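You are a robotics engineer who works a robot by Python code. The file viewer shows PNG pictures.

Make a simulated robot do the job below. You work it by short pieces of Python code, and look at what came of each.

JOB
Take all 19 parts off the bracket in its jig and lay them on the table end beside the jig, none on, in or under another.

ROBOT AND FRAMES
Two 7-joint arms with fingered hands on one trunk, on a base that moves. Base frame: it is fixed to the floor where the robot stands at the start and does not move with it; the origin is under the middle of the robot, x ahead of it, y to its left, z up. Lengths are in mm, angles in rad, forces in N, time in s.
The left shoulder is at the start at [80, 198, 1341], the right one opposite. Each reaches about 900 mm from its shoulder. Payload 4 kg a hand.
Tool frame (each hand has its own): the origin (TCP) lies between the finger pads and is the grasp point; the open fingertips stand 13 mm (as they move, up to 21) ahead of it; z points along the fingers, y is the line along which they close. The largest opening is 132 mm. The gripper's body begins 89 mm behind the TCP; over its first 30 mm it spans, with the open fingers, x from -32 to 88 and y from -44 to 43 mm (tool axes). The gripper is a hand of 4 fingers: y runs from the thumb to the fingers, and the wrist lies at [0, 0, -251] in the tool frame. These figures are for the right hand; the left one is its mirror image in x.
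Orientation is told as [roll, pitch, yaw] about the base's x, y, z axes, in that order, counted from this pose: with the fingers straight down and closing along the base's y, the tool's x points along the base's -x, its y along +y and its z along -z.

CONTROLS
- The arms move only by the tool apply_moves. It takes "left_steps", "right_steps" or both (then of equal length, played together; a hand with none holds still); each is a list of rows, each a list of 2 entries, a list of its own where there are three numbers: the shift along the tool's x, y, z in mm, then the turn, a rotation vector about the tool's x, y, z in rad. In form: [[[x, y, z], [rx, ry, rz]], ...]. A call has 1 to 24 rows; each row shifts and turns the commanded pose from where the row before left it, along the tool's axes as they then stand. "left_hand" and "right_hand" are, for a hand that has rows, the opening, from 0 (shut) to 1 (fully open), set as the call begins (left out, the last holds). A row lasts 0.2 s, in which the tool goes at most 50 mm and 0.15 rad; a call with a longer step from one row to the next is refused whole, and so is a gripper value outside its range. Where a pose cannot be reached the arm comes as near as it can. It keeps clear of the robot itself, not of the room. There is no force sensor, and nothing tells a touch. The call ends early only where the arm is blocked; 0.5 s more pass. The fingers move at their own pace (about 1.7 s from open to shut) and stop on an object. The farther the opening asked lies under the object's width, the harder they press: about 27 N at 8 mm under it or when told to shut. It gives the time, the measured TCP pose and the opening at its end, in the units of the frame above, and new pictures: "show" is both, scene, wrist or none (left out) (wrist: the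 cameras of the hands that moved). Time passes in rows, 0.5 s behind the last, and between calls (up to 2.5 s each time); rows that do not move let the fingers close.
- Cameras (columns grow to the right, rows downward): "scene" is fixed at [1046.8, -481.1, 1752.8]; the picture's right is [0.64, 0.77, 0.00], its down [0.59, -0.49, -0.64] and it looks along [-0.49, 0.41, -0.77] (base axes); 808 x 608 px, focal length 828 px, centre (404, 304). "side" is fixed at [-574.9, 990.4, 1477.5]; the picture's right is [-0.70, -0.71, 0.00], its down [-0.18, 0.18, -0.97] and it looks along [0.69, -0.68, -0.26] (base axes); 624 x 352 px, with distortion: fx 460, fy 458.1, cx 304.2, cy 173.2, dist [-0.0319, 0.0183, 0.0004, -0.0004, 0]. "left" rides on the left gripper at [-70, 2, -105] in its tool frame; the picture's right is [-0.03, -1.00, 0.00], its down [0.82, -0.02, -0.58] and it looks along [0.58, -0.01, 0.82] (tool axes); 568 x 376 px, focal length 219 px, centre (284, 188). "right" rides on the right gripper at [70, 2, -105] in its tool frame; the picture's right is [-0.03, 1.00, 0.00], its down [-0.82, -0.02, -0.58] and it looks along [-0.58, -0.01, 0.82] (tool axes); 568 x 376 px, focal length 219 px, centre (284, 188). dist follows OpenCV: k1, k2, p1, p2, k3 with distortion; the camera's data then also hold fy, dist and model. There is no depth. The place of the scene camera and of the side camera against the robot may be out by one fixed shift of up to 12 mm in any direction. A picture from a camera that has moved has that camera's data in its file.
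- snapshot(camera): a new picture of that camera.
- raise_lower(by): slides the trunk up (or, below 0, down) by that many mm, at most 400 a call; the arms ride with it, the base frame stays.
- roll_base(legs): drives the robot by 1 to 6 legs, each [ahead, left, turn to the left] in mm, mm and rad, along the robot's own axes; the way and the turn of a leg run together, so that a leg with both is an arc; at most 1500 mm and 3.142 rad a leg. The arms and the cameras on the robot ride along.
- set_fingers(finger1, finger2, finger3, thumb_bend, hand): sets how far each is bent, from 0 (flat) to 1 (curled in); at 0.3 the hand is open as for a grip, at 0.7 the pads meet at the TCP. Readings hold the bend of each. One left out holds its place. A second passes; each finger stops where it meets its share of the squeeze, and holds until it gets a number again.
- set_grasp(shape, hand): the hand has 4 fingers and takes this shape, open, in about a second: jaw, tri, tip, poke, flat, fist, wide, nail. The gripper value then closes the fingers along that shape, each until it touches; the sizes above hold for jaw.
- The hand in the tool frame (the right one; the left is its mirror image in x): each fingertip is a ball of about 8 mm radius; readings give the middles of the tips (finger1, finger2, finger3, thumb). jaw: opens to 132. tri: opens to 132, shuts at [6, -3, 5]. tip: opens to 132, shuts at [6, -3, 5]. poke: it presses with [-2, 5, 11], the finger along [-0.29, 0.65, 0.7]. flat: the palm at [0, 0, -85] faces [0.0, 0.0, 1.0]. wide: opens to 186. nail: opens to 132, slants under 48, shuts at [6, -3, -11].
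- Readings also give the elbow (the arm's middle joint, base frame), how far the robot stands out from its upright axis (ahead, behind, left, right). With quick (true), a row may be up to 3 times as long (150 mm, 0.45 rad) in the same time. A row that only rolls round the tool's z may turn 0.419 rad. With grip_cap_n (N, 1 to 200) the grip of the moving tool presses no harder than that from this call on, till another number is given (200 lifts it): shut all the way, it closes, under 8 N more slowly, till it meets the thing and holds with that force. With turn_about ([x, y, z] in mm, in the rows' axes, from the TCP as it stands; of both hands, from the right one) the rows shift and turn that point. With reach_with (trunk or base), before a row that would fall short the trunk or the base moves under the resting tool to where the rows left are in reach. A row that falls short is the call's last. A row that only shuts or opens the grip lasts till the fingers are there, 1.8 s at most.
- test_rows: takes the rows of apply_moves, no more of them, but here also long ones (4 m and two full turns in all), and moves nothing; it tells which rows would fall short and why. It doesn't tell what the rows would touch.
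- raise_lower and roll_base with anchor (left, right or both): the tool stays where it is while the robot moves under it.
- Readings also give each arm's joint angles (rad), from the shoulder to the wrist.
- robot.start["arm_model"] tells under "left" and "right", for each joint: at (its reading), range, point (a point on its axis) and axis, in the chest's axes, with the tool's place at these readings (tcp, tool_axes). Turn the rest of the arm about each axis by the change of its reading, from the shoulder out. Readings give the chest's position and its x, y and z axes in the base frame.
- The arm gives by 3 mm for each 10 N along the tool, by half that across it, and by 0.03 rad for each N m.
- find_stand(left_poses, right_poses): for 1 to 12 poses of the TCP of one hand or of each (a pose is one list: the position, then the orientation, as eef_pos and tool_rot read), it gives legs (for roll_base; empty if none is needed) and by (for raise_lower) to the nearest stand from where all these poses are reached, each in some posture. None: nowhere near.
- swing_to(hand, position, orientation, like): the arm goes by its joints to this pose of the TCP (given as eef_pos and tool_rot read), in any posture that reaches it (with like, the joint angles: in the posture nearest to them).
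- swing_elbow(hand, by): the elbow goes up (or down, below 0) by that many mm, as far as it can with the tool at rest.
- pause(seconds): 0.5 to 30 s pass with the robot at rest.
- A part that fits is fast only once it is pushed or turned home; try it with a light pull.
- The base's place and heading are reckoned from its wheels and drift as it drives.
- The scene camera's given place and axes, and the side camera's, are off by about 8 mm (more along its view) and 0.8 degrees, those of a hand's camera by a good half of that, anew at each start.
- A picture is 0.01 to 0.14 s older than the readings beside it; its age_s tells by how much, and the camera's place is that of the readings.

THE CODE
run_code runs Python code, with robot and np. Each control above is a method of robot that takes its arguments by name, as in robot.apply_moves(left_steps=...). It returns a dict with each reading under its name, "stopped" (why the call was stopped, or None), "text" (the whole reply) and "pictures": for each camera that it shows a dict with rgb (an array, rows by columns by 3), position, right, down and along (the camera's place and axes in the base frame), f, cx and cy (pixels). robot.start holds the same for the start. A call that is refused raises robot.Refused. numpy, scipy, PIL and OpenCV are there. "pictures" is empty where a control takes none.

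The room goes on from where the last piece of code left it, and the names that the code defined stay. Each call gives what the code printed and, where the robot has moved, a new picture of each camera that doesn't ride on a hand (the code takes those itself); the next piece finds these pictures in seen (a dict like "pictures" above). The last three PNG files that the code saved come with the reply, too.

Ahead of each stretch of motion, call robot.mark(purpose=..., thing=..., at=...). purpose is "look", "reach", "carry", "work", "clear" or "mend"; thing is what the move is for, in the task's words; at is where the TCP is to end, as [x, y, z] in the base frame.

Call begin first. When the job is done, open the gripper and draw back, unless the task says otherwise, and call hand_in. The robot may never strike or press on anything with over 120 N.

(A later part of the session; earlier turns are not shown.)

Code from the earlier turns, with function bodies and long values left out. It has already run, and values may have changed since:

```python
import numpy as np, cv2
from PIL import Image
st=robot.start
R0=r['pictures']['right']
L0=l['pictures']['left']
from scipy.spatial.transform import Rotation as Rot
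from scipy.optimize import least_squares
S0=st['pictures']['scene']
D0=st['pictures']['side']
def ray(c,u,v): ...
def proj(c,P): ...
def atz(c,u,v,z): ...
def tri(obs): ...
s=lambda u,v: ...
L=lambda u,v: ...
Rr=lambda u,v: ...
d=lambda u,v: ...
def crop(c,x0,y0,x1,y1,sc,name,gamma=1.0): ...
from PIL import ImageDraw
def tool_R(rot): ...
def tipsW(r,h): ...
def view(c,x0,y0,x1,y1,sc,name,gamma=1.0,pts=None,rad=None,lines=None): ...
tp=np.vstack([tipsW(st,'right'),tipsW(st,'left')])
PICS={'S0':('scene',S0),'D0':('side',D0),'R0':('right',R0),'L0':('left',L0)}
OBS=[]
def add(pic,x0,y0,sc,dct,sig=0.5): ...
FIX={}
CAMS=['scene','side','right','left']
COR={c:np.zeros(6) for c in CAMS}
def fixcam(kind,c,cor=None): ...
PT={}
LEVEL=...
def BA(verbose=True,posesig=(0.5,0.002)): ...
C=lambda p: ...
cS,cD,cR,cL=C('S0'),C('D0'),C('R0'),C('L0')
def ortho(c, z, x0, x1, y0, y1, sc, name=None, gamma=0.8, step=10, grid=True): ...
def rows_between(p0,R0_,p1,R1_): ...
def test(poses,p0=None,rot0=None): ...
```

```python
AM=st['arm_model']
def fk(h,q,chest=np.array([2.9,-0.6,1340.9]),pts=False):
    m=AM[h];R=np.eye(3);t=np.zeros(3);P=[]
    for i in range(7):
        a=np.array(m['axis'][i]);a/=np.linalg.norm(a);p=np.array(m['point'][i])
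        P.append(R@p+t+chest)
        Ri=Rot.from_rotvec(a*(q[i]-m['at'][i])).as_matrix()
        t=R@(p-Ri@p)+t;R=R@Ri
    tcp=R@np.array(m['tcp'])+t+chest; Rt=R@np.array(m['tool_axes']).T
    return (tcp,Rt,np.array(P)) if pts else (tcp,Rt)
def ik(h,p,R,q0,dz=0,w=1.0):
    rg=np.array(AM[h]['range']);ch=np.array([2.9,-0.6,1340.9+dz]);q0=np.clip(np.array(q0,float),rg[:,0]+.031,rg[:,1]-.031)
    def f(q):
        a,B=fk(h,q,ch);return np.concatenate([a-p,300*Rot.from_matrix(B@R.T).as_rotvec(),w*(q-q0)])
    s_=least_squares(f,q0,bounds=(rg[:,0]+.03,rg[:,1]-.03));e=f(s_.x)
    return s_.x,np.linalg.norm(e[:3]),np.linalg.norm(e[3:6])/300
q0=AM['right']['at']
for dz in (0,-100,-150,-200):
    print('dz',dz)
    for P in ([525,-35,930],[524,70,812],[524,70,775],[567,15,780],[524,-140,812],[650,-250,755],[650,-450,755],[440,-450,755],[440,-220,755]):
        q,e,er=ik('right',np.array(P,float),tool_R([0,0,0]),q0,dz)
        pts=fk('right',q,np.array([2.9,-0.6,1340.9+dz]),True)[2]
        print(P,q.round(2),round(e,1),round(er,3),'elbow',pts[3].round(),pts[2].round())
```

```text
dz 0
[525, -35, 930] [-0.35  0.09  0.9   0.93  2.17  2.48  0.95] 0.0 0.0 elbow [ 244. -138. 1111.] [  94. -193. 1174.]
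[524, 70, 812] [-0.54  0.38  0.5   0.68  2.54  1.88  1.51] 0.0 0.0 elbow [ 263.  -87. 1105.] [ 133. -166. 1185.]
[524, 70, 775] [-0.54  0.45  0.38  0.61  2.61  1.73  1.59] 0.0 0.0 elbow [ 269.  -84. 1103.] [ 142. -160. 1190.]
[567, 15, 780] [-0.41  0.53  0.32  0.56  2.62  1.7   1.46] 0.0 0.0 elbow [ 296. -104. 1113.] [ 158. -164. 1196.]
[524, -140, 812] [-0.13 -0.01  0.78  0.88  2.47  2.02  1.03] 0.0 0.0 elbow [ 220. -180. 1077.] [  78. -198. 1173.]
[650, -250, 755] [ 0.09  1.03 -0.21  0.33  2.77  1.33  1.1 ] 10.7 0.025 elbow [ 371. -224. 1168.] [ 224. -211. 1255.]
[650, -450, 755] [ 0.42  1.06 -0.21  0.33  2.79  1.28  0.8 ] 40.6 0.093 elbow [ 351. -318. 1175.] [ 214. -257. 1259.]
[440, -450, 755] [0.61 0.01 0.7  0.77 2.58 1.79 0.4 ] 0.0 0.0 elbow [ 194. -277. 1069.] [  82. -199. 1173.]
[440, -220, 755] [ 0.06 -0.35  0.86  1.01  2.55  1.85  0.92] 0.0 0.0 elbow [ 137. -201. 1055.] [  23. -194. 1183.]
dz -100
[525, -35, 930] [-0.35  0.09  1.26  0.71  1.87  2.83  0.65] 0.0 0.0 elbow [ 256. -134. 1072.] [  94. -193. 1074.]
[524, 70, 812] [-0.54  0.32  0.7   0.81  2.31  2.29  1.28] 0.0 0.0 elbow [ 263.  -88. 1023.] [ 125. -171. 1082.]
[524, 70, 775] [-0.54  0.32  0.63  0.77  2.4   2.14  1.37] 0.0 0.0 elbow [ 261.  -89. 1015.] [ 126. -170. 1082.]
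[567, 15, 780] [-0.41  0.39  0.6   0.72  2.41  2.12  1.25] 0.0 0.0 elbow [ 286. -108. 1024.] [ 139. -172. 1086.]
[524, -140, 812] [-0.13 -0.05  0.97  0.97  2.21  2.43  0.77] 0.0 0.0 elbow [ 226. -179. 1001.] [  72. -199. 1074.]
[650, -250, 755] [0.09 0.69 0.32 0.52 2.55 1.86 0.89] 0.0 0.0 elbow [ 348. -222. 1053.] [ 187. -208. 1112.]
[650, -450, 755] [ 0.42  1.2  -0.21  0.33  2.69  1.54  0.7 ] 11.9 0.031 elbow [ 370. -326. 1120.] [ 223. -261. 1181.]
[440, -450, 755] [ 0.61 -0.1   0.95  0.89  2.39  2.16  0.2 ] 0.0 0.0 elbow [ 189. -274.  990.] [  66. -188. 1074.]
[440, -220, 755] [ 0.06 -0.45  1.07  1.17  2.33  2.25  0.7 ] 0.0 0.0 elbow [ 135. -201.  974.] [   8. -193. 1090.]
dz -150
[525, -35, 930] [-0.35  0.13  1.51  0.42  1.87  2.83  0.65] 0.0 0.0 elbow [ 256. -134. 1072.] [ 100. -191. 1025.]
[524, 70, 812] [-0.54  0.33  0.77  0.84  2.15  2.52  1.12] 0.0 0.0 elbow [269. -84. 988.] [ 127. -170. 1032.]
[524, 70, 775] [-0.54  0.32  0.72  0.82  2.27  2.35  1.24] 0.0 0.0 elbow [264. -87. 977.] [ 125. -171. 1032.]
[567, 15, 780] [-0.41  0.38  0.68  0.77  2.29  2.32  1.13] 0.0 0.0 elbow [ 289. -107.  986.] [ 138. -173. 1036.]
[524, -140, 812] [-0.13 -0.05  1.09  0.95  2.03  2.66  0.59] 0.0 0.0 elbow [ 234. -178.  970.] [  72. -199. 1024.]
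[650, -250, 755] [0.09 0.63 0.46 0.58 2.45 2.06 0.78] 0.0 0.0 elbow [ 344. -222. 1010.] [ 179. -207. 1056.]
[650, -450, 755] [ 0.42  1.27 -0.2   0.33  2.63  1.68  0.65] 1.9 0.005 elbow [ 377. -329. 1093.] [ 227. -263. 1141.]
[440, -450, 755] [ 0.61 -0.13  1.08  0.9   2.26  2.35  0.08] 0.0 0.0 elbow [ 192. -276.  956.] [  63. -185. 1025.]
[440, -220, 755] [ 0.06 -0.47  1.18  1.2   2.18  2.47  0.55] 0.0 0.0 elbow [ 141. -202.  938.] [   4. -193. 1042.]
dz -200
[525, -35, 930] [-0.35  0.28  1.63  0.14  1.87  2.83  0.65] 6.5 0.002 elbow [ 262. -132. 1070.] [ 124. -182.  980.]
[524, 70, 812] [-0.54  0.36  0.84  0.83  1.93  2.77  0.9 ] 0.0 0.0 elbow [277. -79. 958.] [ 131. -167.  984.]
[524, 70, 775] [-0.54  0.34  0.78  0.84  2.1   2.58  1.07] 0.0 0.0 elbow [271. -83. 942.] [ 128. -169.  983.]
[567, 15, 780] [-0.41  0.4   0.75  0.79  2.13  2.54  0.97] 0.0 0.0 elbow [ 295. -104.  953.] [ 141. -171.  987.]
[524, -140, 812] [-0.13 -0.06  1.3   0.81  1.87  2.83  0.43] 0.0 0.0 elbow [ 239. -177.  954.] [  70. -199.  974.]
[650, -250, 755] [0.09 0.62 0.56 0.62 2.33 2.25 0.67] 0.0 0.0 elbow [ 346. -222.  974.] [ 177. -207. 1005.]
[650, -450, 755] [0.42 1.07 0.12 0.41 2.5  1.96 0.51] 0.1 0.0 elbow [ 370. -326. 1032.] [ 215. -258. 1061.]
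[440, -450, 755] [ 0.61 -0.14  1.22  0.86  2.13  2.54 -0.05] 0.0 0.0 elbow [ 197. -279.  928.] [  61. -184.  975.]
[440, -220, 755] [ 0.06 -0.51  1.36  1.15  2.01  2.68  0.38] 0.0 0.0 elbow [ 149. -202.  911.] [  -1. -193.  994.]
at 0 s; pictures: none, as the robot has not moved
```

```python
from scipy.spatial.transform import Slerp
CMD={h:[np.array(st[h+'_eef_pos'],float),tool_R([0,0,0])] for h in('left','right')}
LAST={'r':st}
def W(p,rot=None,v=45,b=25): return dict(p=np.array(p,float),rot=rot,v=v,b=b)
def asR(rot): 
    rot=np.array(rot,float); return rot if rot.ndim==2 else tool_R(rot)
def plan(h,wps,acc=14.,n=None,start=None,wmax=0.135):
    p0,R0_=CMD[h] if start is None else start
    P=[p0];Rs=[R0_]
    for w in wps: P.append(w['p']);Rs.append(Rs[-1] if w['rot'] is None else asR(w['rot']))
    P=np.array(P);K=len(wps);sl=Slerp(np.arange(K+1),Rot.from_matrix(np.array(Rs)))
    Ls=np.linalg.norm(np.diff(P,axis=0),axis=1)+1e-6
    lin=lambda u:np.array([np.interp(u,np.arange(K+1),P[:,j]) for j in range(3)]).T
    U=np.linspace(0,K,K*120+1);X=lin(U)
    for i in range(1,K):
        b=wps[i-1]['b']
        if b<=0: continue
        a0=min(b/Ls[i-1],0.5 if i>1 else 0.9);a1=min(b/Ls[i],0.5 if i<K-1 else 0.9)
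        m=(U>=i-a0)&(U<=i+a1);uu=U[m];t=np.where(uu<i,0.5*(uu-(i-a0))/a0,0.5+0.5*(uu-i)/a1)[:,None]
        X[m]=(1-t)**2*lin(i-a0)+2*t*(1-t)*P[i]+t*t*lin(i+a1)
    RR=sl(U);ds=np.linalg.norm(np.diff(X,axis=0),axis=1)
    dr=(RR[:-1].inv()*RR[1:]).as_rotvec();da=np.linalg.norm(dr,axis=1)
    seg=np.minimum((U[:-1]+1e-9).astype(int),K-1);vm=np.array([wps[i]['v'] for i in seg],float)
    e=np.maximum(np.maximum(ds,da*vm/wmax),1e-6)
    v=np.minimum(np.r_[vm,vm[-1]],np.r_[vm[0],vm]);v[0]=min(v[0],4);v[-1]=min(v[-1],3)
    for i in range(len(e)): v[i+1]=min(v[i+1],np.sqrt(v[i]**2+2*acc*e[i]))
    for i in range(len(e))[::-1]: v[i]=min(v[i],np.sqrt(v[i+1]**2+2*acc*e[i]))
    T=np.r_[0,np.cumsum(2*e/(v[:-1]+v[1:]))];N=max(int(np.ceil(T[-1])),1) if n is None else n
    ts=np.linspace(0,T[-1],N+1)[1:];us=np.clip(np.interp(ts,T,U),0,K)
    return [(np.array([np.interp(t,T,X[:,j]) for j in range(3)]),sl(u).as_matrix()) for t,u in zip(ts,us)]
def torows(h,poses):
    p,R=CMD[h];rows=[]
    for p1,R1 in poses: rows.append(rows_between(p,R,p1,R1));p,R=p1,R1
    return rows
def brief(r,h='right'):
    e=np.array(r[h+'_eef_pos'])-CMD[h][0];er=Rot.from_matrix(tool_R(r[h+'_tool_rot'])@CMD[h][1].T).as_rotvec()
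    print('t',r['time_s'],'pos',r[h+'_eef_pos'],'err',e.round(1),er.round(3),'w',r[h+'_grip_width'],'stop',r['stopped'])
KEYS=set(st.keys())
def extra(r):
    t=[l for l in r['text'].split('\n') if l.split(':')[0] not in KEYS]
    if t: print('  >>',t)
def play(poses,grip=None,h='right',other=None,**kw):
    while poses:
        k=len(poses) if len(poses)<=24 else min(24,(len(poses)+1)//2)
        a={h+'_steps':torows(h,poses[:k])}
        if grip is not None: a[h+'_hand']=float(grip)
        if other: a['left_steps']=torows('left',other[:k])
        r=robot.apply_moves(**a,**kw);LAST['r']=r
        CMD[h]=list(poses[k-1]);poses=poses[k:]
        if other: CMD['left']=list(other[k-1]);other=other[k:]
        brief(r,h);extra(r)
        if r['stopped']: raise RuntimeError('stopped: '+str(r['stopped']))
    return r
def go(wps,grip=None,h='right',**kw): return play(plan(h,wps),grip,h,**kw)
def snap(name,cam='right'):
    p=robot.snapshot(camera=cam)['pictures'][cam];PICS[name]=(cam,p);return C(name)
pr=plan('right',[W([521,-35,1035],[0,0,0])]);pl=plan('left',[W([600,215,1145],[0,0,0])],n=len(pr))
print(len(pr),[np.round(np.linalg.norm(x[0]),1) for x in torows('right',pr)])
print(robot.test_rows(right_steps=torows('right',pr),left_steps=torows('left',pl))['text'])
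q,e,er=ik('left',np.array([600,215,1145.]),tool_R([0,0,0]),AM['left']['at']);print(q.round(2),e,er,fk('left',q,pts=True)[2].round())
```

```text
8 [np.float64(10.2), np.float64(23.0), np.float64(35.8), np.float64(43.0), np.float64(42.9), np.float64(34.8), np.float64(22.0), np.float64(9.3)]
right hand would fall short: row 2 (row 2: joint 3, 6 at its end (1 is at the shoulder); short by 12.0 mm and 0.0 rad; another posture of the arm reaches the last pose; with reach_with the robot looks for a place from which the rows are in reach)
left fingertips at the last pose, as now bent (base frame): [[617.0, 289.0, 1140.0], [581.0, 289.0, 1140.0], [581.0, 141.0, 1140.0], [617.0, 141.0, 1140.0]]
right fingertips at the last pose, as now bent (base frame): [[502.0, 39.0, 1031.0], [538.0, 39.0, 1031.0], [538.0, -109.0, 1031.0], [502.0, -109.0, 1031.0]]
[ 0.03  0.54  1.37  0.14  1.88  2.82 -2.86] 0.005172666474387124 6.372278121113272e-06 [[  80.  197. 1441.]
 [  80.  197. 1341.]
 [ 167.  200. 1197.]
 [ 313.  205. 1288.]
 [ 416.  209. 1301.]
 [ 600.  215. 1396.]
 [ 600.  215. 1326.]]
at 0 s; pictures: scene, side
```

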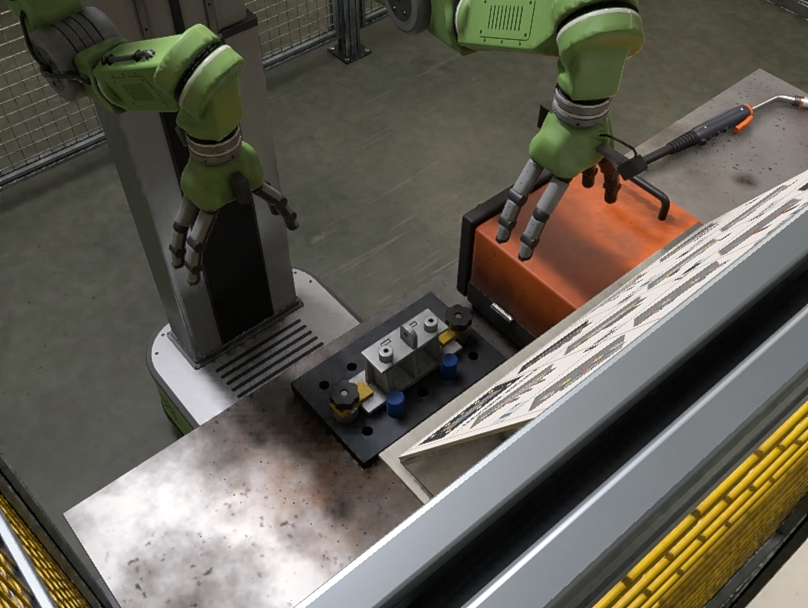

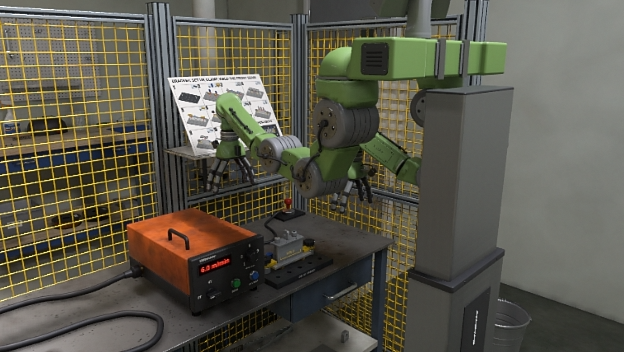

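```python
pr=plan('right',[W([430,-105,997],[0,0,0],b=60),W([521,-35,1030],[0,0,0])]);pl=plan('left',[W([600,215,1140],[0,0,0])],n=len(pr))
t=robot.test_rows(right_steps=torows('right',pr),left_steps=torows('left',pl))['text'];print(t)
if 'short' not in t:
    robot.mark(purpose='reach',thing='lug on the bracket',at=[521,-35,1030])
    r=robot.set_grasp(shape='tri',hand='right');print(r['right_fingertips'],r['right_grip_width'])
    r=play(pr,grip=0.3,other=pl);print(r['text'])
    c=snap('R1');view(c,0,0,568,376,3,'a.png',0.8,tipsW(r,'right'),8)
    snap('L1','left');snap('S1','scene');r1=r
```

```text
every row is in reach
left fingertips at the last pose, as now bent (base frame): [[617.0, 289.0, 1135.0], [581.0, 289.0, 1135.0], [581.0, 141.0, 1135.0], [617.0, 141.0, 1135.0]]
right fingertips at the last pose, as now bent (base frame): [[502.0, 39.0, 1026.0], [538.0, 39.0, 1026.0], [538.0, -109.0, 1025.0], [502.0, -109.0, 1025.0]]
[[18.2, 74.4, 4.8], [-17.9, 73.8, 5.3], [-18.4, -74.4, 5.6], [18.1, -74.4, 5.2]] 131.7
t 3.6 pos [521.6, -35.0, 1029.4] err [ 0.6  0.  -0.6] [ 0.001  0.003 -0.001] w 37.4 stop None
  >> ["left joints allow a turn about the tool's z of: [0.175, -5.76]", "right joints allow a turn about the tool's z of: [2.269, -4.014]"]
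time_s: 3.6
left_eef_pos: [599.4, 214.3, 1139.9]
left_tool_rot: [-0.001, 0.002, 0.0]
left_grip_width: 132.0
left_shape: jaw
left_bend: [0.3, 0.3, 0.3, 0.3]
left_fingertips: [[-18.2, 74.6, 4.8], [18.4, 74.6, 5.1], [17.2, -74.6, 4.9], [-17.9, -74.3, 5.5]]
left_joint angles: [0.033, 0.452, 1.375, 0.202, 1.951, 2.747, -2.793]
left_elbow: [310.2, 201.2, 1291.5]
right_eef_pos: [521.6, -35.0, 1029.4]
right_tool_rot: [0.001, 0.003, -0.001]
right_grip_width: 37.4
right_shape: tri
right_bend: [0.58, 0.58, 0.58, 0.59]
right_fingertips: [[17.7, 27.3, 5.3], [-18.1, 27.7, 4.6], [-18.1, -26.8, 5.6], [18.1, -28.3, 6.4]]
right_joint angles: [-0.354, 0.028, 1.267, 0.717, 1.997, 2.697, 0.78]
right_elbow: [244.0, -135.3, 1184.2]
left joints allow a turn about the tool's z of: [0.175, -5.76]
right joints allow a turn about the tool's z of: [2.269, -4.014]
trunk travel left (down, up): [-750.0, 90.0]
robot x, y, heading: [-0.7, 1.7, -0.002]
stands out: [694.0, 275.0, 298.0, 284.0]
chest position: [4.5, 1.1, 1362.9]
chest axes: [[1.0, 0.0, -0.003], [0.0, 1.0, -0.0005], [0.003, 0.0005, 1.0]]
at 4 s; pictures: scene, side, a.png
```

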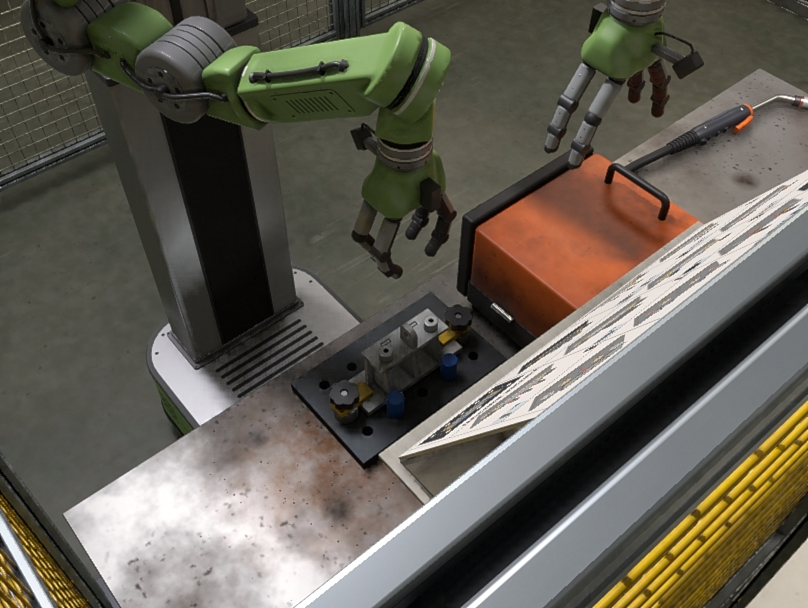

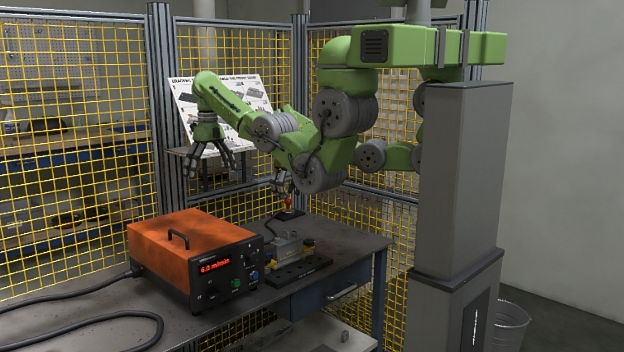

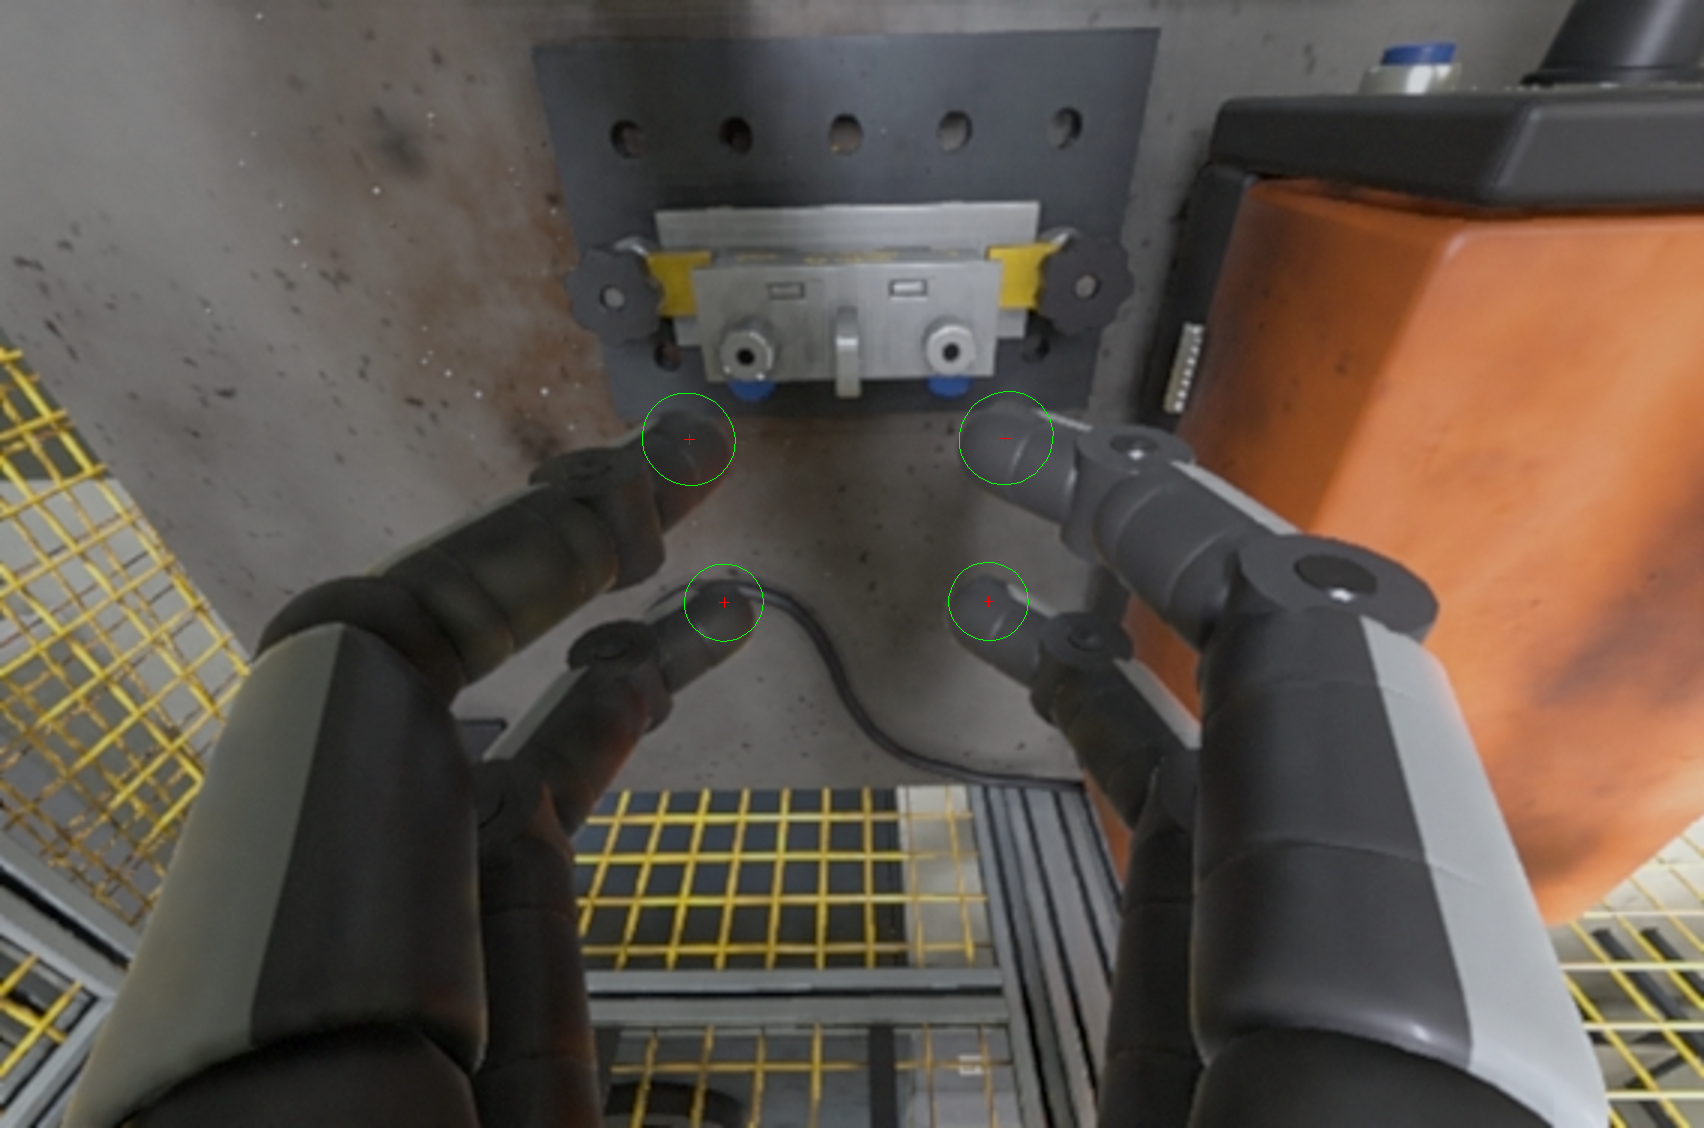

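```python
robot.mark(purpose='reach',thing='lug on the bracket',at=[521,-35,920])
r=robot.raise_lower(by=-110);LAST['r']=r;print(r['text'])
CMD['right'][0]=CMD['right'][0]+[0,0,-110];CMD['left'][0]=CMD['left'][0]+[0,0,-110];brief(r);r2=r
c=snap('R2');snap('S2','scene');snap('L2','left')
view(C('R1'),170,0,400,150,7,'a.png',0.8)
view(c,130,0,440,220,5,'b.png',0.8)
view(C('S2'),320,230,490,430,7,'c.png',0.7,tipsW(r,'right'),8)
```

```text
time_s: 5.5
left_eef_pos: [598.4, 214.1, 1031.2]
left_tool_rot: [-0.001, 0.002, 0.0]
left_grip_width: 132.0
left_shape: jaw
left_bend: [0.3, 0.3, 0.3, 0.3]
left_fingertips: [[-18.2, 74.6, 4.8], [18.4, 74.6, 5.1], [17.2, -74.6, 4.9], [-17.9, -74.3, 5.5]]
left_joint angles: [0.033, 0.443, 1.363, 0.23, 1.93, 2.77, -2.813]
left_elbow: [307.8, 204.3, 1178.0]
right_eef_pos: [521.1, -33.9, 920.0]
right_tool_rot: [0.001, 0.003, -0.001]
right_grip_width: 37.4
right_shape: tri
right_bend: [0.58, 0.58, 0.58, 0.59]
right_fingertips: [[17.7, 27.3, 5.3], [-18.1, 27.7, 4.6], [-18.1, -26.8, 5.6], [18.1, -28.3, 6.4]]
right_joint angles: [-0.354, 0.031, 1.243, 0.74, 1.99, 2.704, 0.773]
right_elbow: [248.6, -134.6, 1072.5]
trunk travel left (down, up): [-664.0, 176.0]
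robot x, y, heading: [-0.7, 1.7, -0.002]
stands out: [693.0, 275.0, 298.0, 284.0]
chest position: [1.7, 0.5, 1256.9]
chest axes: [[1.0, 0.0, -0.0026], [0.0, 1.0, -0.0005], [0.0026, 0.0005, 1.0]]
t 5.5 pos [521.1, -33.9, 920.0] err [0.1 1.1 0. ] [ 0.001  0.003 -0.001] w 37.4 stop None
at 5 s; pictures: scene, side, a.png, b.png, c.png
```

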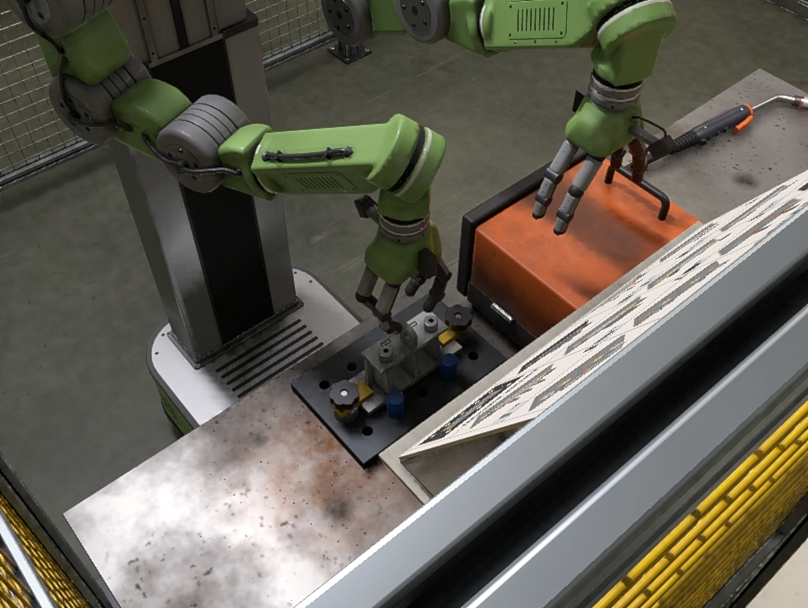

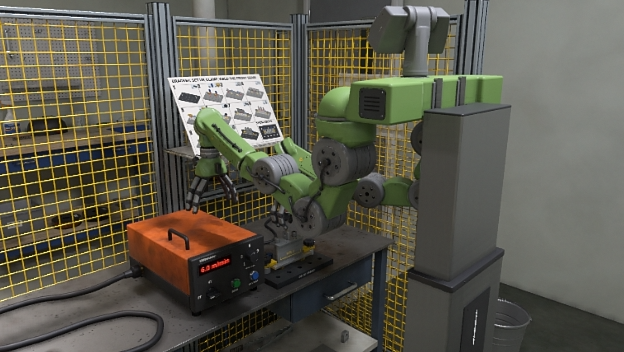

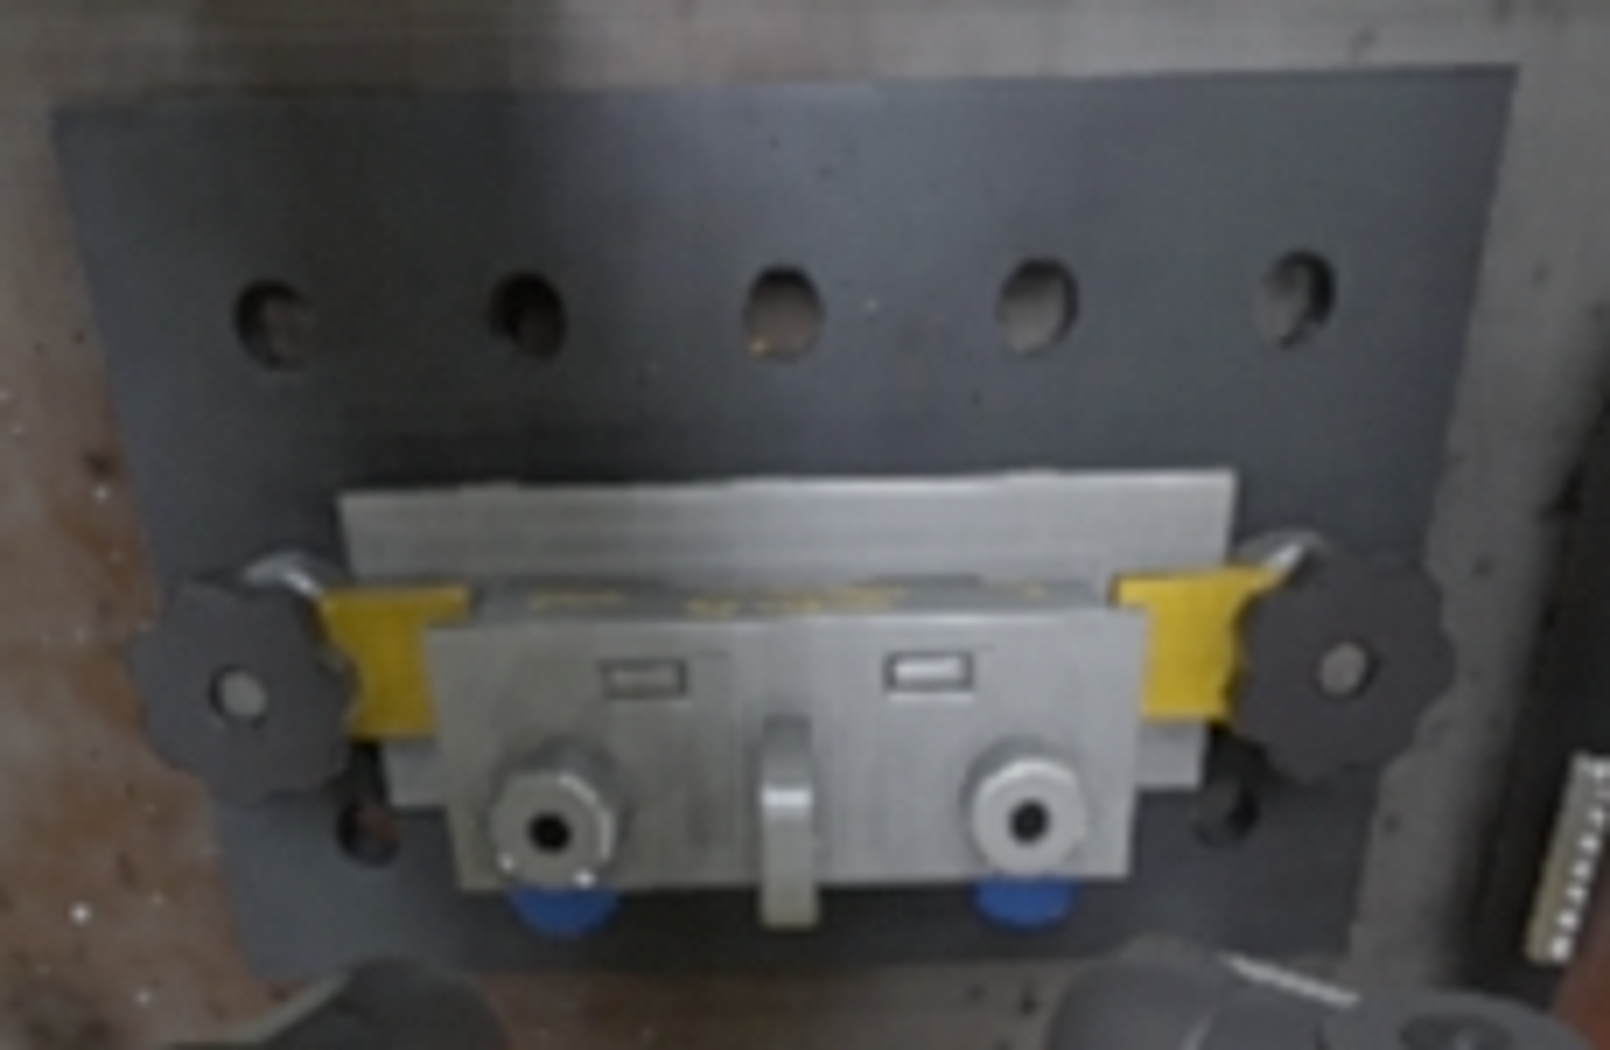

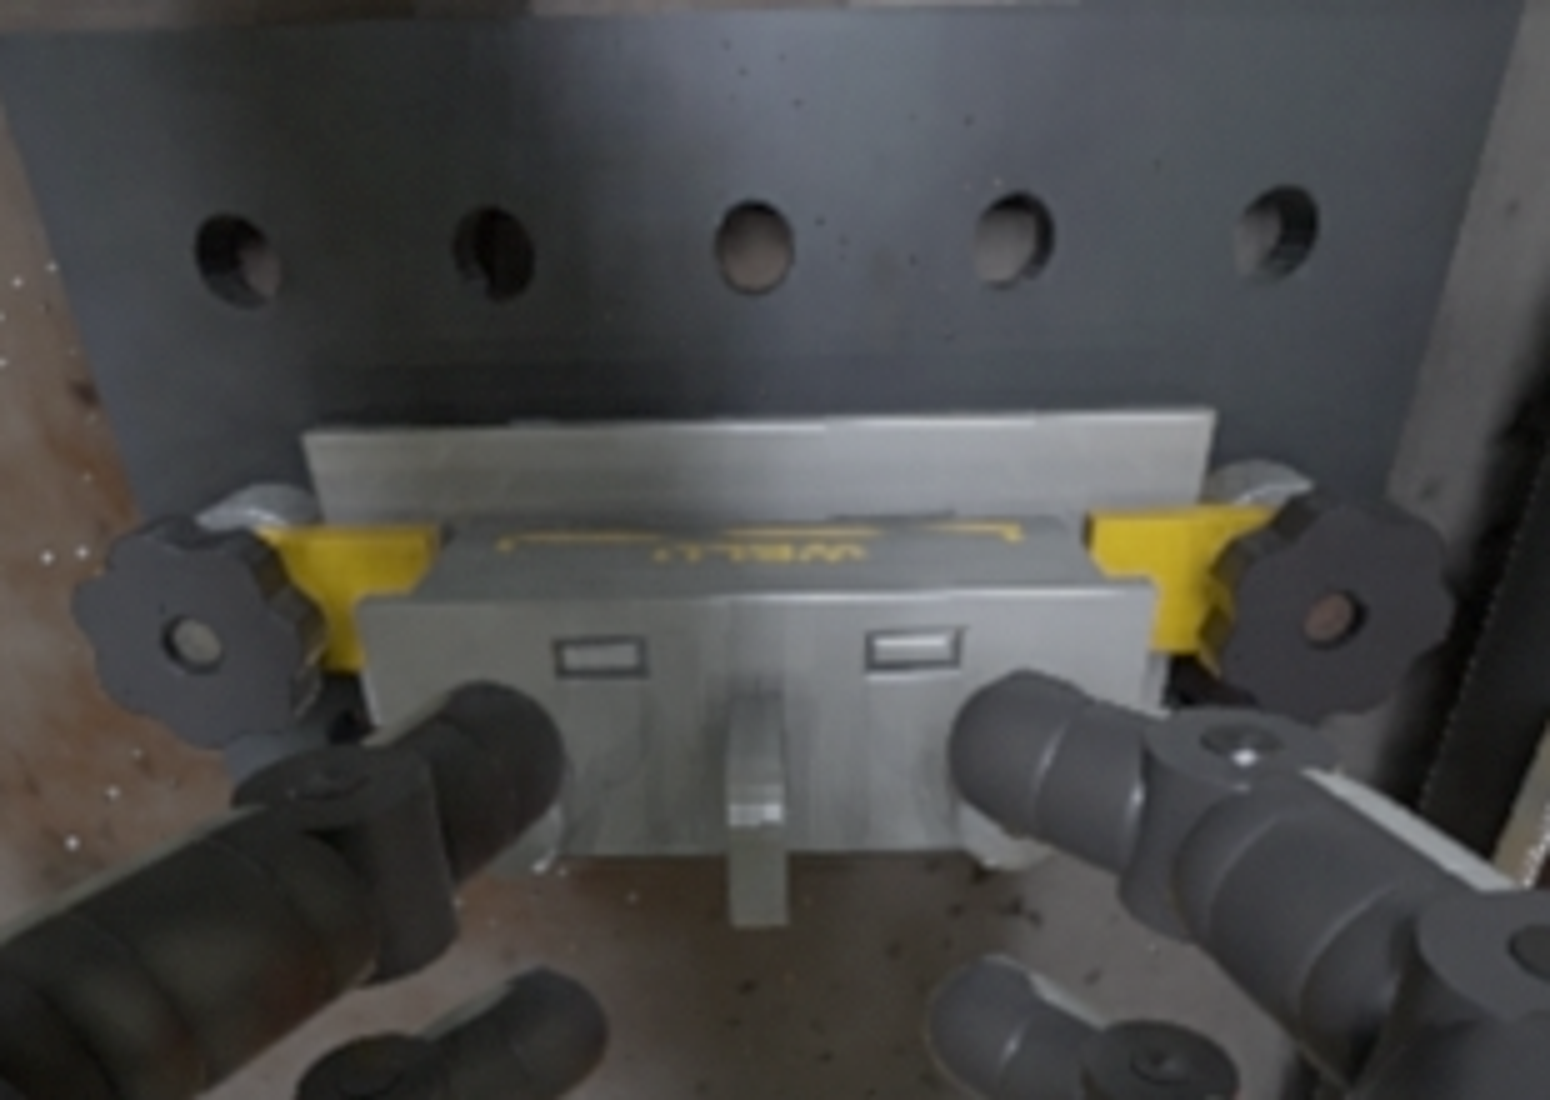

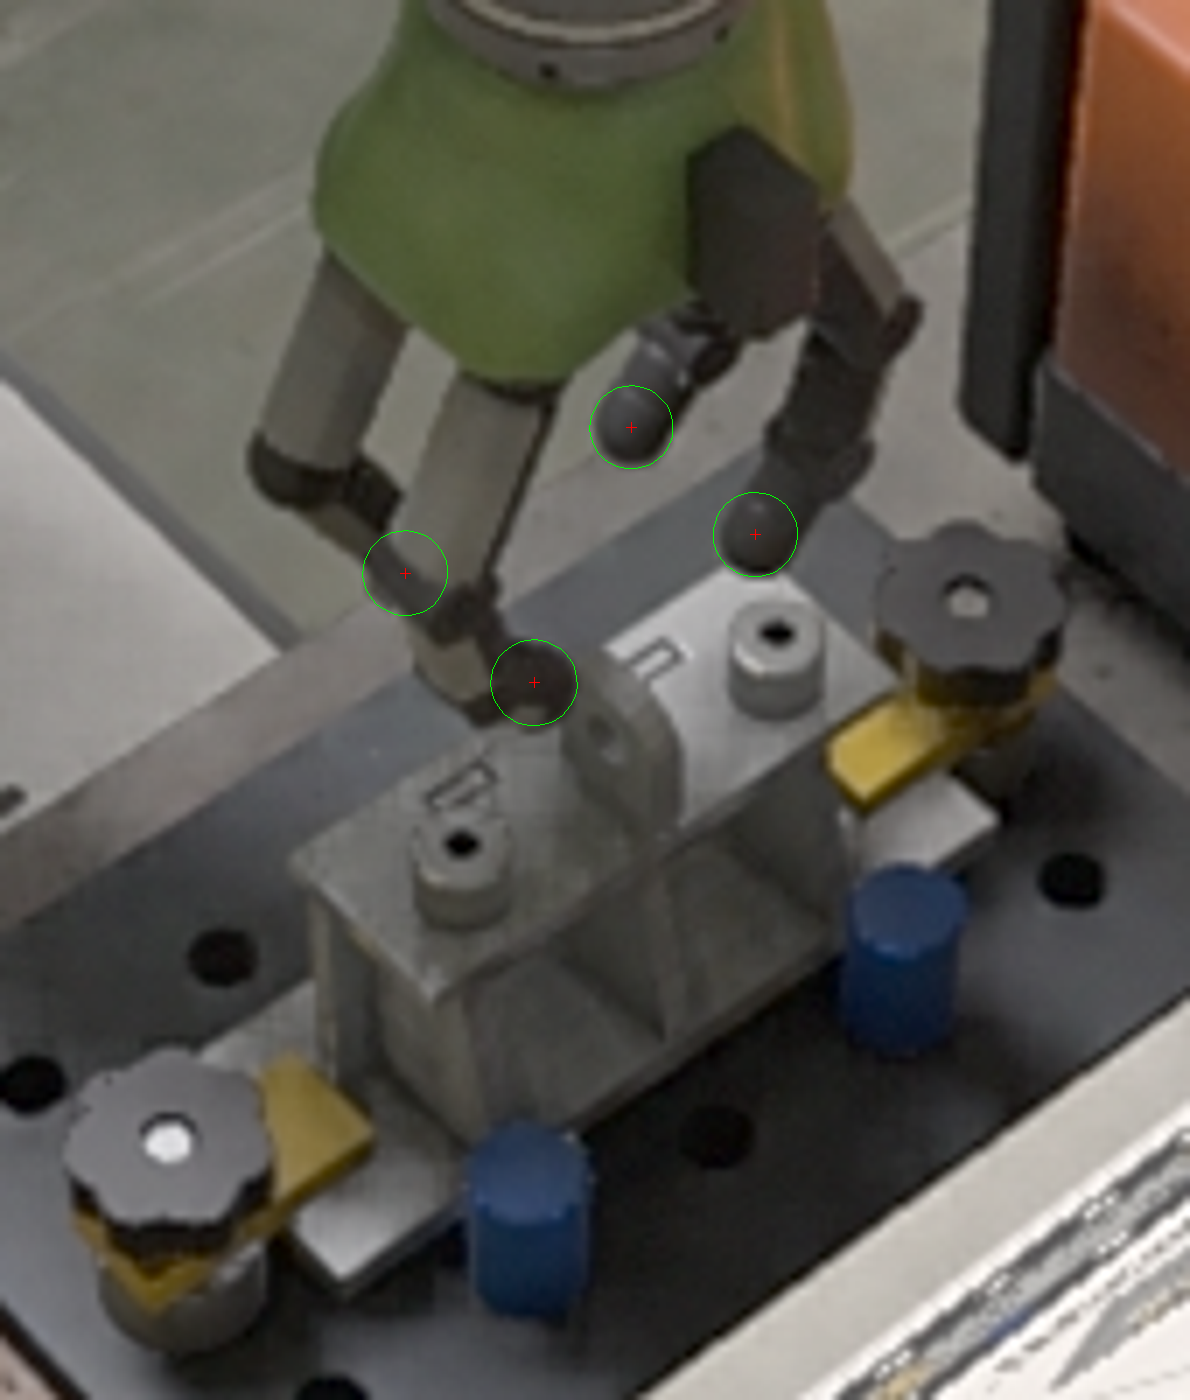

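```python
add('R1',170,0,7,{'n1':(275,323),'n2':(528,316),'n3':(783,311),'n4':(1039,305),'n5':(1297,298),'knob1':(238,692),'knob2':(1348,667),'boss1':(549,833),'boss2':(1029,821),'tab1':(644,678),'tab2':(930,671),'f1':(368,830),'f5':(1226,815)},0.4)
add('R1',170,0,7,{'jn-':(50,112),'jn+':(1519,65),'jf-':(250,978),'jf+':(1347,950),'bn-':(341,495),'bn+':(1234,471),'bf-':(391,805),'bf+':(1201,787),'tn-':(428,630),'tn+':(1146,613),'tf-':(464,889),'tf+':(1130,875)},0.7)
add('R2',130,0,5,{'n1':(238,260),'n2':(495,253),'n3':(755,247),'n4':(1015,240),'n5':(1278,233),'knob1':(192,642),'knob2':(1336,618),'tab1':(602,656),'tab2':(914,649)},0.5)
add('R2',130,0,5,{'bn-':(303,434),'bn+':(1215,409),'tn-':(356,602),'tn+':(1153,585)},0.8)
t2=tipsW(r2,'right')
for i,n in enumerate(['r1','r2','r3','rt']): FIX[n+'_2']=t2[i]
add('R2',130,0,5,{'rt_2':(494,757),'r1_2':(1022,747),'r3_2':(547,1030),'r2_2':(990,1018)},1.5)
add('S2',320,230,7,{'r1_2':(630,426),'r2_2':(757,534),'r3_2':(535,683)},0.6)
OBS[:]=[o for o in OBS if not(o[1].endswith('_0') and o[0]=='R0')]
LEVEL[2].append('bn+')
BA()
def ontool(c,r,u,v,xt):
    o,d_=ray(c,u,v);R=tool_R(r['right_tool_rot']);o=R.T@(o-r['right_eef_pos']);d_=R.T@d_
    return (o+d_*(xt-o[0])/d_[0]).round(1)
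print('finger1 joints w37',ontool(C('R1'),r1,1337/3,578/3,27),ontool(C('R1'),r1,1133/3,446/3,26.5))
print('finger1 joints w132',ontool(C('R0'),st,1450/3,600/3,27),ontool(C('R0'),st,1355/3,458/3,26.5))
def onplane(c,u,v,ax,val):
    o,d_=ray(c,u,v);return (o+d_*(val-o[ax])/d_[ax]).round(1)
view(C('S0'),392,315,428,355,25,'a.png',0.7)
view(C('R0'),360,215,396,255,25,'b.png',0.7)
view(C('L0'),365,138,401,178,25,'c.png',0.7)
```

```text
cost 29.224444804398225 333
scene [ -3.8   0.3 -10.7] [-0.0005  0.0098  0.    ]
side [ 2.6 -7.3  4. ] [0.0075 0.0072 0.0052]
right [ 3.2 -3.1  6.7] [-0.0038  0.0012 -0.0004]
left [2.8 0.4 2.9] [-0.0045 -0.001  -0.0034]
bf+ [554.3  53.6 789.9] [0.9 1.  1.3]
bf- [ 554.3 -123.1  789.9] [0.9 0.9 1.3]
bn+ [493.6  52.5 789.9] [0.8 1.  1.3]
bn- [ 493.7 -122.6  789.9] [0.8 0.8 1.3]
boss1 [534.8 -75.2 872.1] [0.5 0.5 0.8]
boss2 [534.7   5.  872.1] [0.6 0.6 0.8]
f1 [ 565.7 -135.1  770.1] [0.7 0.7 1. ]
f3 [566.3 -34.9 770.1] [0.8 0.7 1. ]
f5 [566.4  65.2 770.1] [0.8 0.8 1. ]
jf+ [601.1  99.6 770.1] [1.2 1.2 1. ]
jf- [ 601.1 -169.9  770. ] [1. 1. 1.]
jn+ [432.1  99.8 770. ] [1.  1.1 1. ]
jn- [ 432.5 -169.2  770. ] [0.9 1.  1. ]
knob1 [ 523.3 -140.2  821.1] [0.6 0.6 0.9]
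knob2 [523.6  70.6 821. ] [0.6 0.7 0.9]
n1 [ 466.2 -134.7  770.1] [0.7 0.7 1. ]
n2 [466.2 -84.8 770.1] [0.7 0.6 1. ]
n3 [466.4 -34.8 770.1] [0.7 0.7 1. ]
n4 [466.5  15.2 770.1] [0.7 0.7 1. ]
n5 [466.5  65.4 770.1] [0.8 0.8 1. ]
pin1 [567.1 -85.5 806.6] [0.7 0.7 1.1]
pin2 [567.2  14.6 806.5] [0.8 0.7 1.1]
s1f [ 536.9 -100.2  799.9] [1.1 1.  1.4]
s1n [ 510.6 -100.3  799.8] [1.1 1.  1.4]
s2f [536.6  30.4 799.9] [1.2 1.1 1.4]
tab1 [514.3 -58.8 856. ] [0.5 0.5 0.9]
tab2 [514.6 -10.5 856. ] [0.5 0.5 0.9]
tabn- [ 397.4 -510.1  748.2] [1.7 1.6 2.3]
tf+ [550.3  25.6 855.6] [0.8 0.8 0.9]
tf- [550.1 -95.  855.7] [0.8 0.7 0.9]
tn+ [505.7  24.5 855.7] [0.6 0.7 0.9]
tn- [505.5 -94.6 855.6] [0.6 0.6 0.9]
[]
finger1 joints w37 [ 27.   50.8 -46.1] [ 26.5  41.6 -14.1]
finger1 joints w132 [ 27.   61.9 -45.5] [ 26.5  72.5 -13.6]
at 5 s; pictures: a.png, b.png, c.png
```

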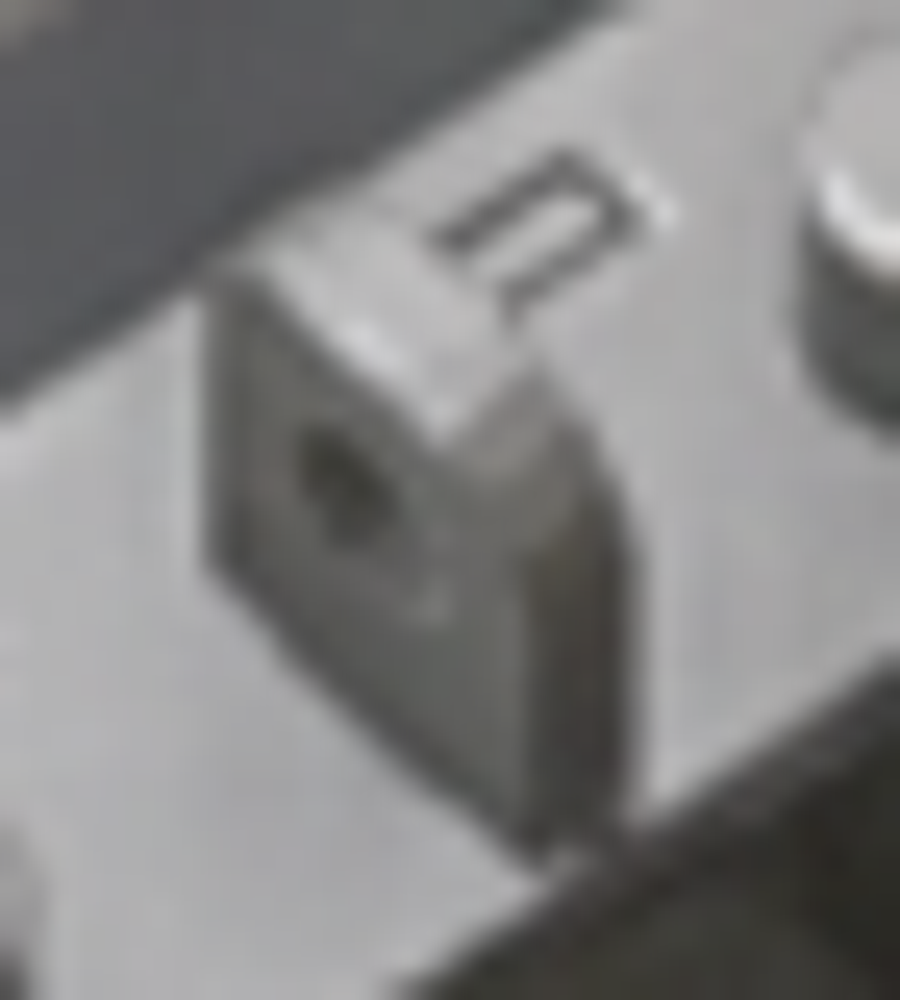

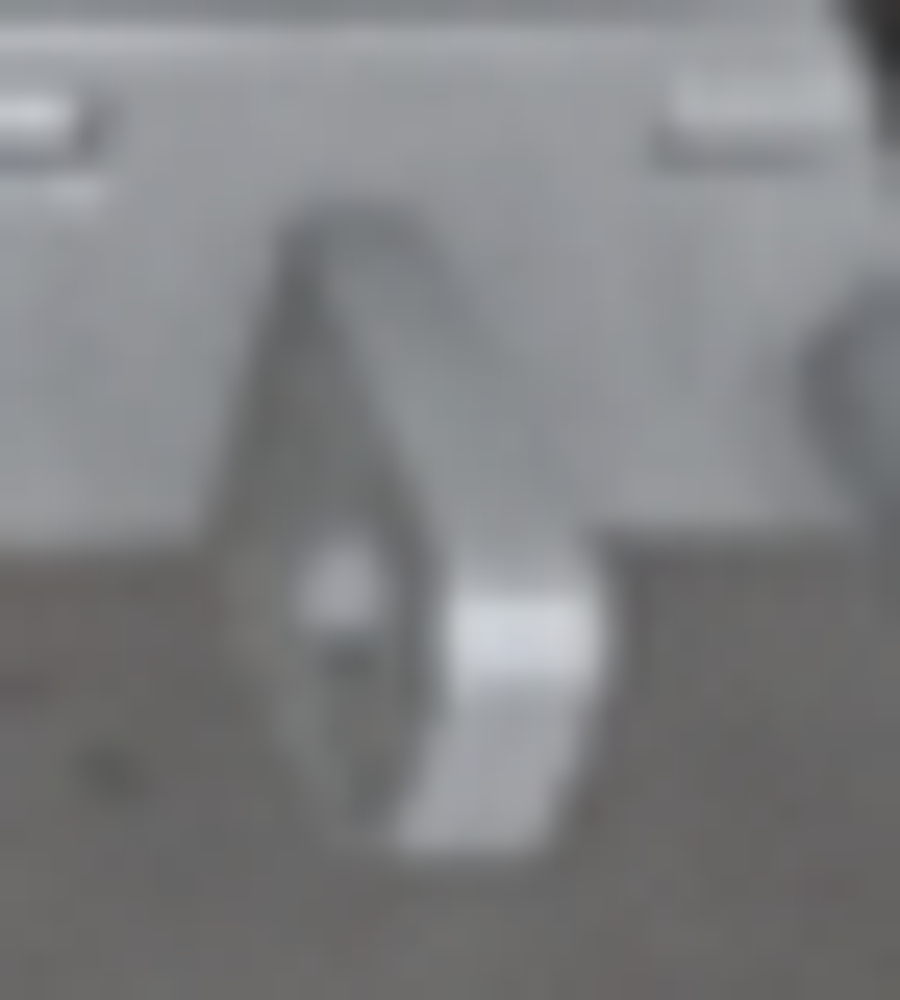

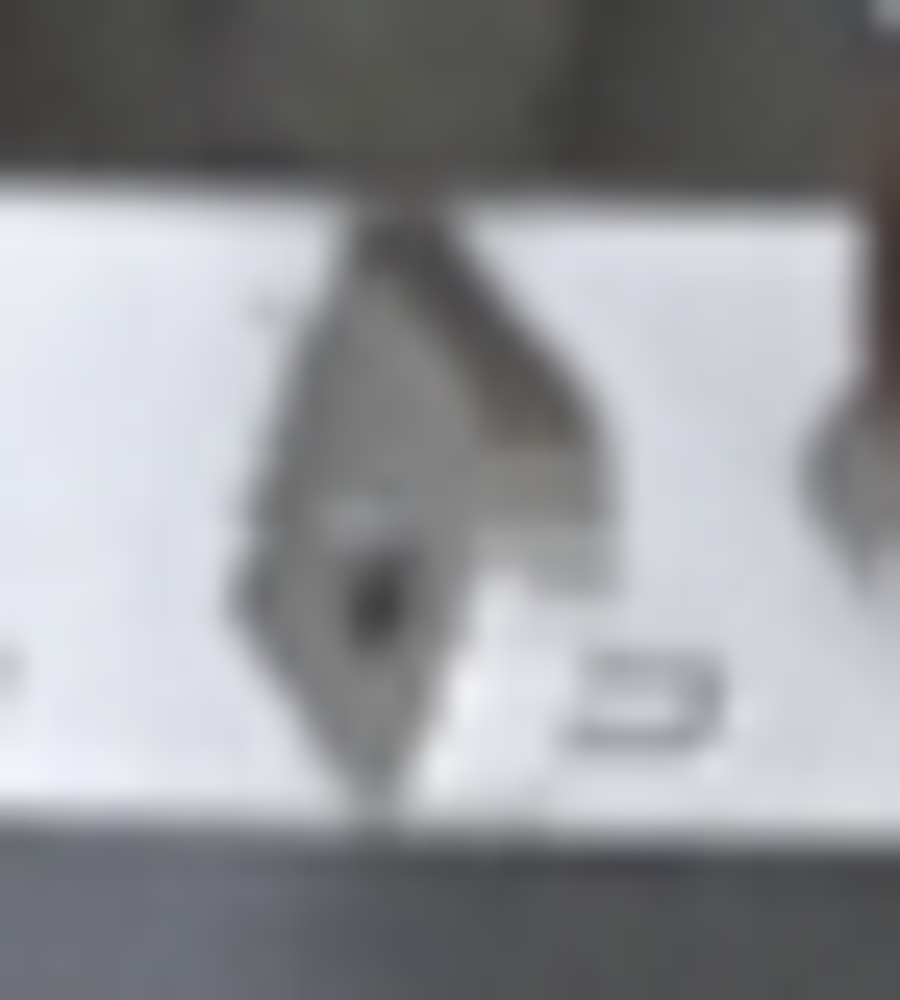

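```python
cS,cD,cR,cL=C('S0'),C('D0'),C('R0'),C('L0')
for n,(X,Y) in {'base near':(210,565),'base far':(540,875),'top far':(445,440),'top near':(245,265),'hole':(380,520),'shoulder far':(525,560)}.items(): print('lug',n,onplane(cS,392+X/25,315+Y/25,1,-39))
print('hole R',onplane(cR,360+345/25,215+640/25,1,-39),'hole L',onplane(cL,365+360/25,138+570/25,1,-31))
print('fence foot',atz(cR,548/3,35/3,0).round(),atz(cR,585/3,55/3,0).round(),atz(cR,520/3,45/3,100).round())
view(cR,0,0,220,376,4,'a.png',0.8,lines=[[[100,y,z],[1000,y,z]] for y in(-560,) for z in (150,750,1000)]+[[[x,-560,0],[x,-560,1100]] for x in (150,400,1000)])
view(cS,0,400,200,608,5,'b.png',0.8,lines=[[[100,y,z],[900,y,z]] for y in(-560,) for z in (150,750,1300)])
view(cD,280,0,520,352,4,'c.png',0.8,lines=[[[100,y,z],[1000,y,z]] for y in(-560,) for z in (0,750,1000,2000)]+[[[x,-560,0],[x,-560,2000]] for x in (150,400,1000)])
```

```text
lug base near [521.7 -39.  857.2]
lug base far [549.5 -39.  857.3]
lug top far [541.  -39.  887.4]
lug top near [524.4 -39.  886.4]
lug hole [535.8 -39.  875.3]
lug shoulder far [547.6 -39.  883.5]
hole R [535.  -39.  876.7] hole L [532.6 -31.  872.3]
fence foot [ 206. -560.    0.] [ 227. -517.    0.] [ 221. -560.  100.]
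at 5 s; pictures: a.png, b.png, c.png
```

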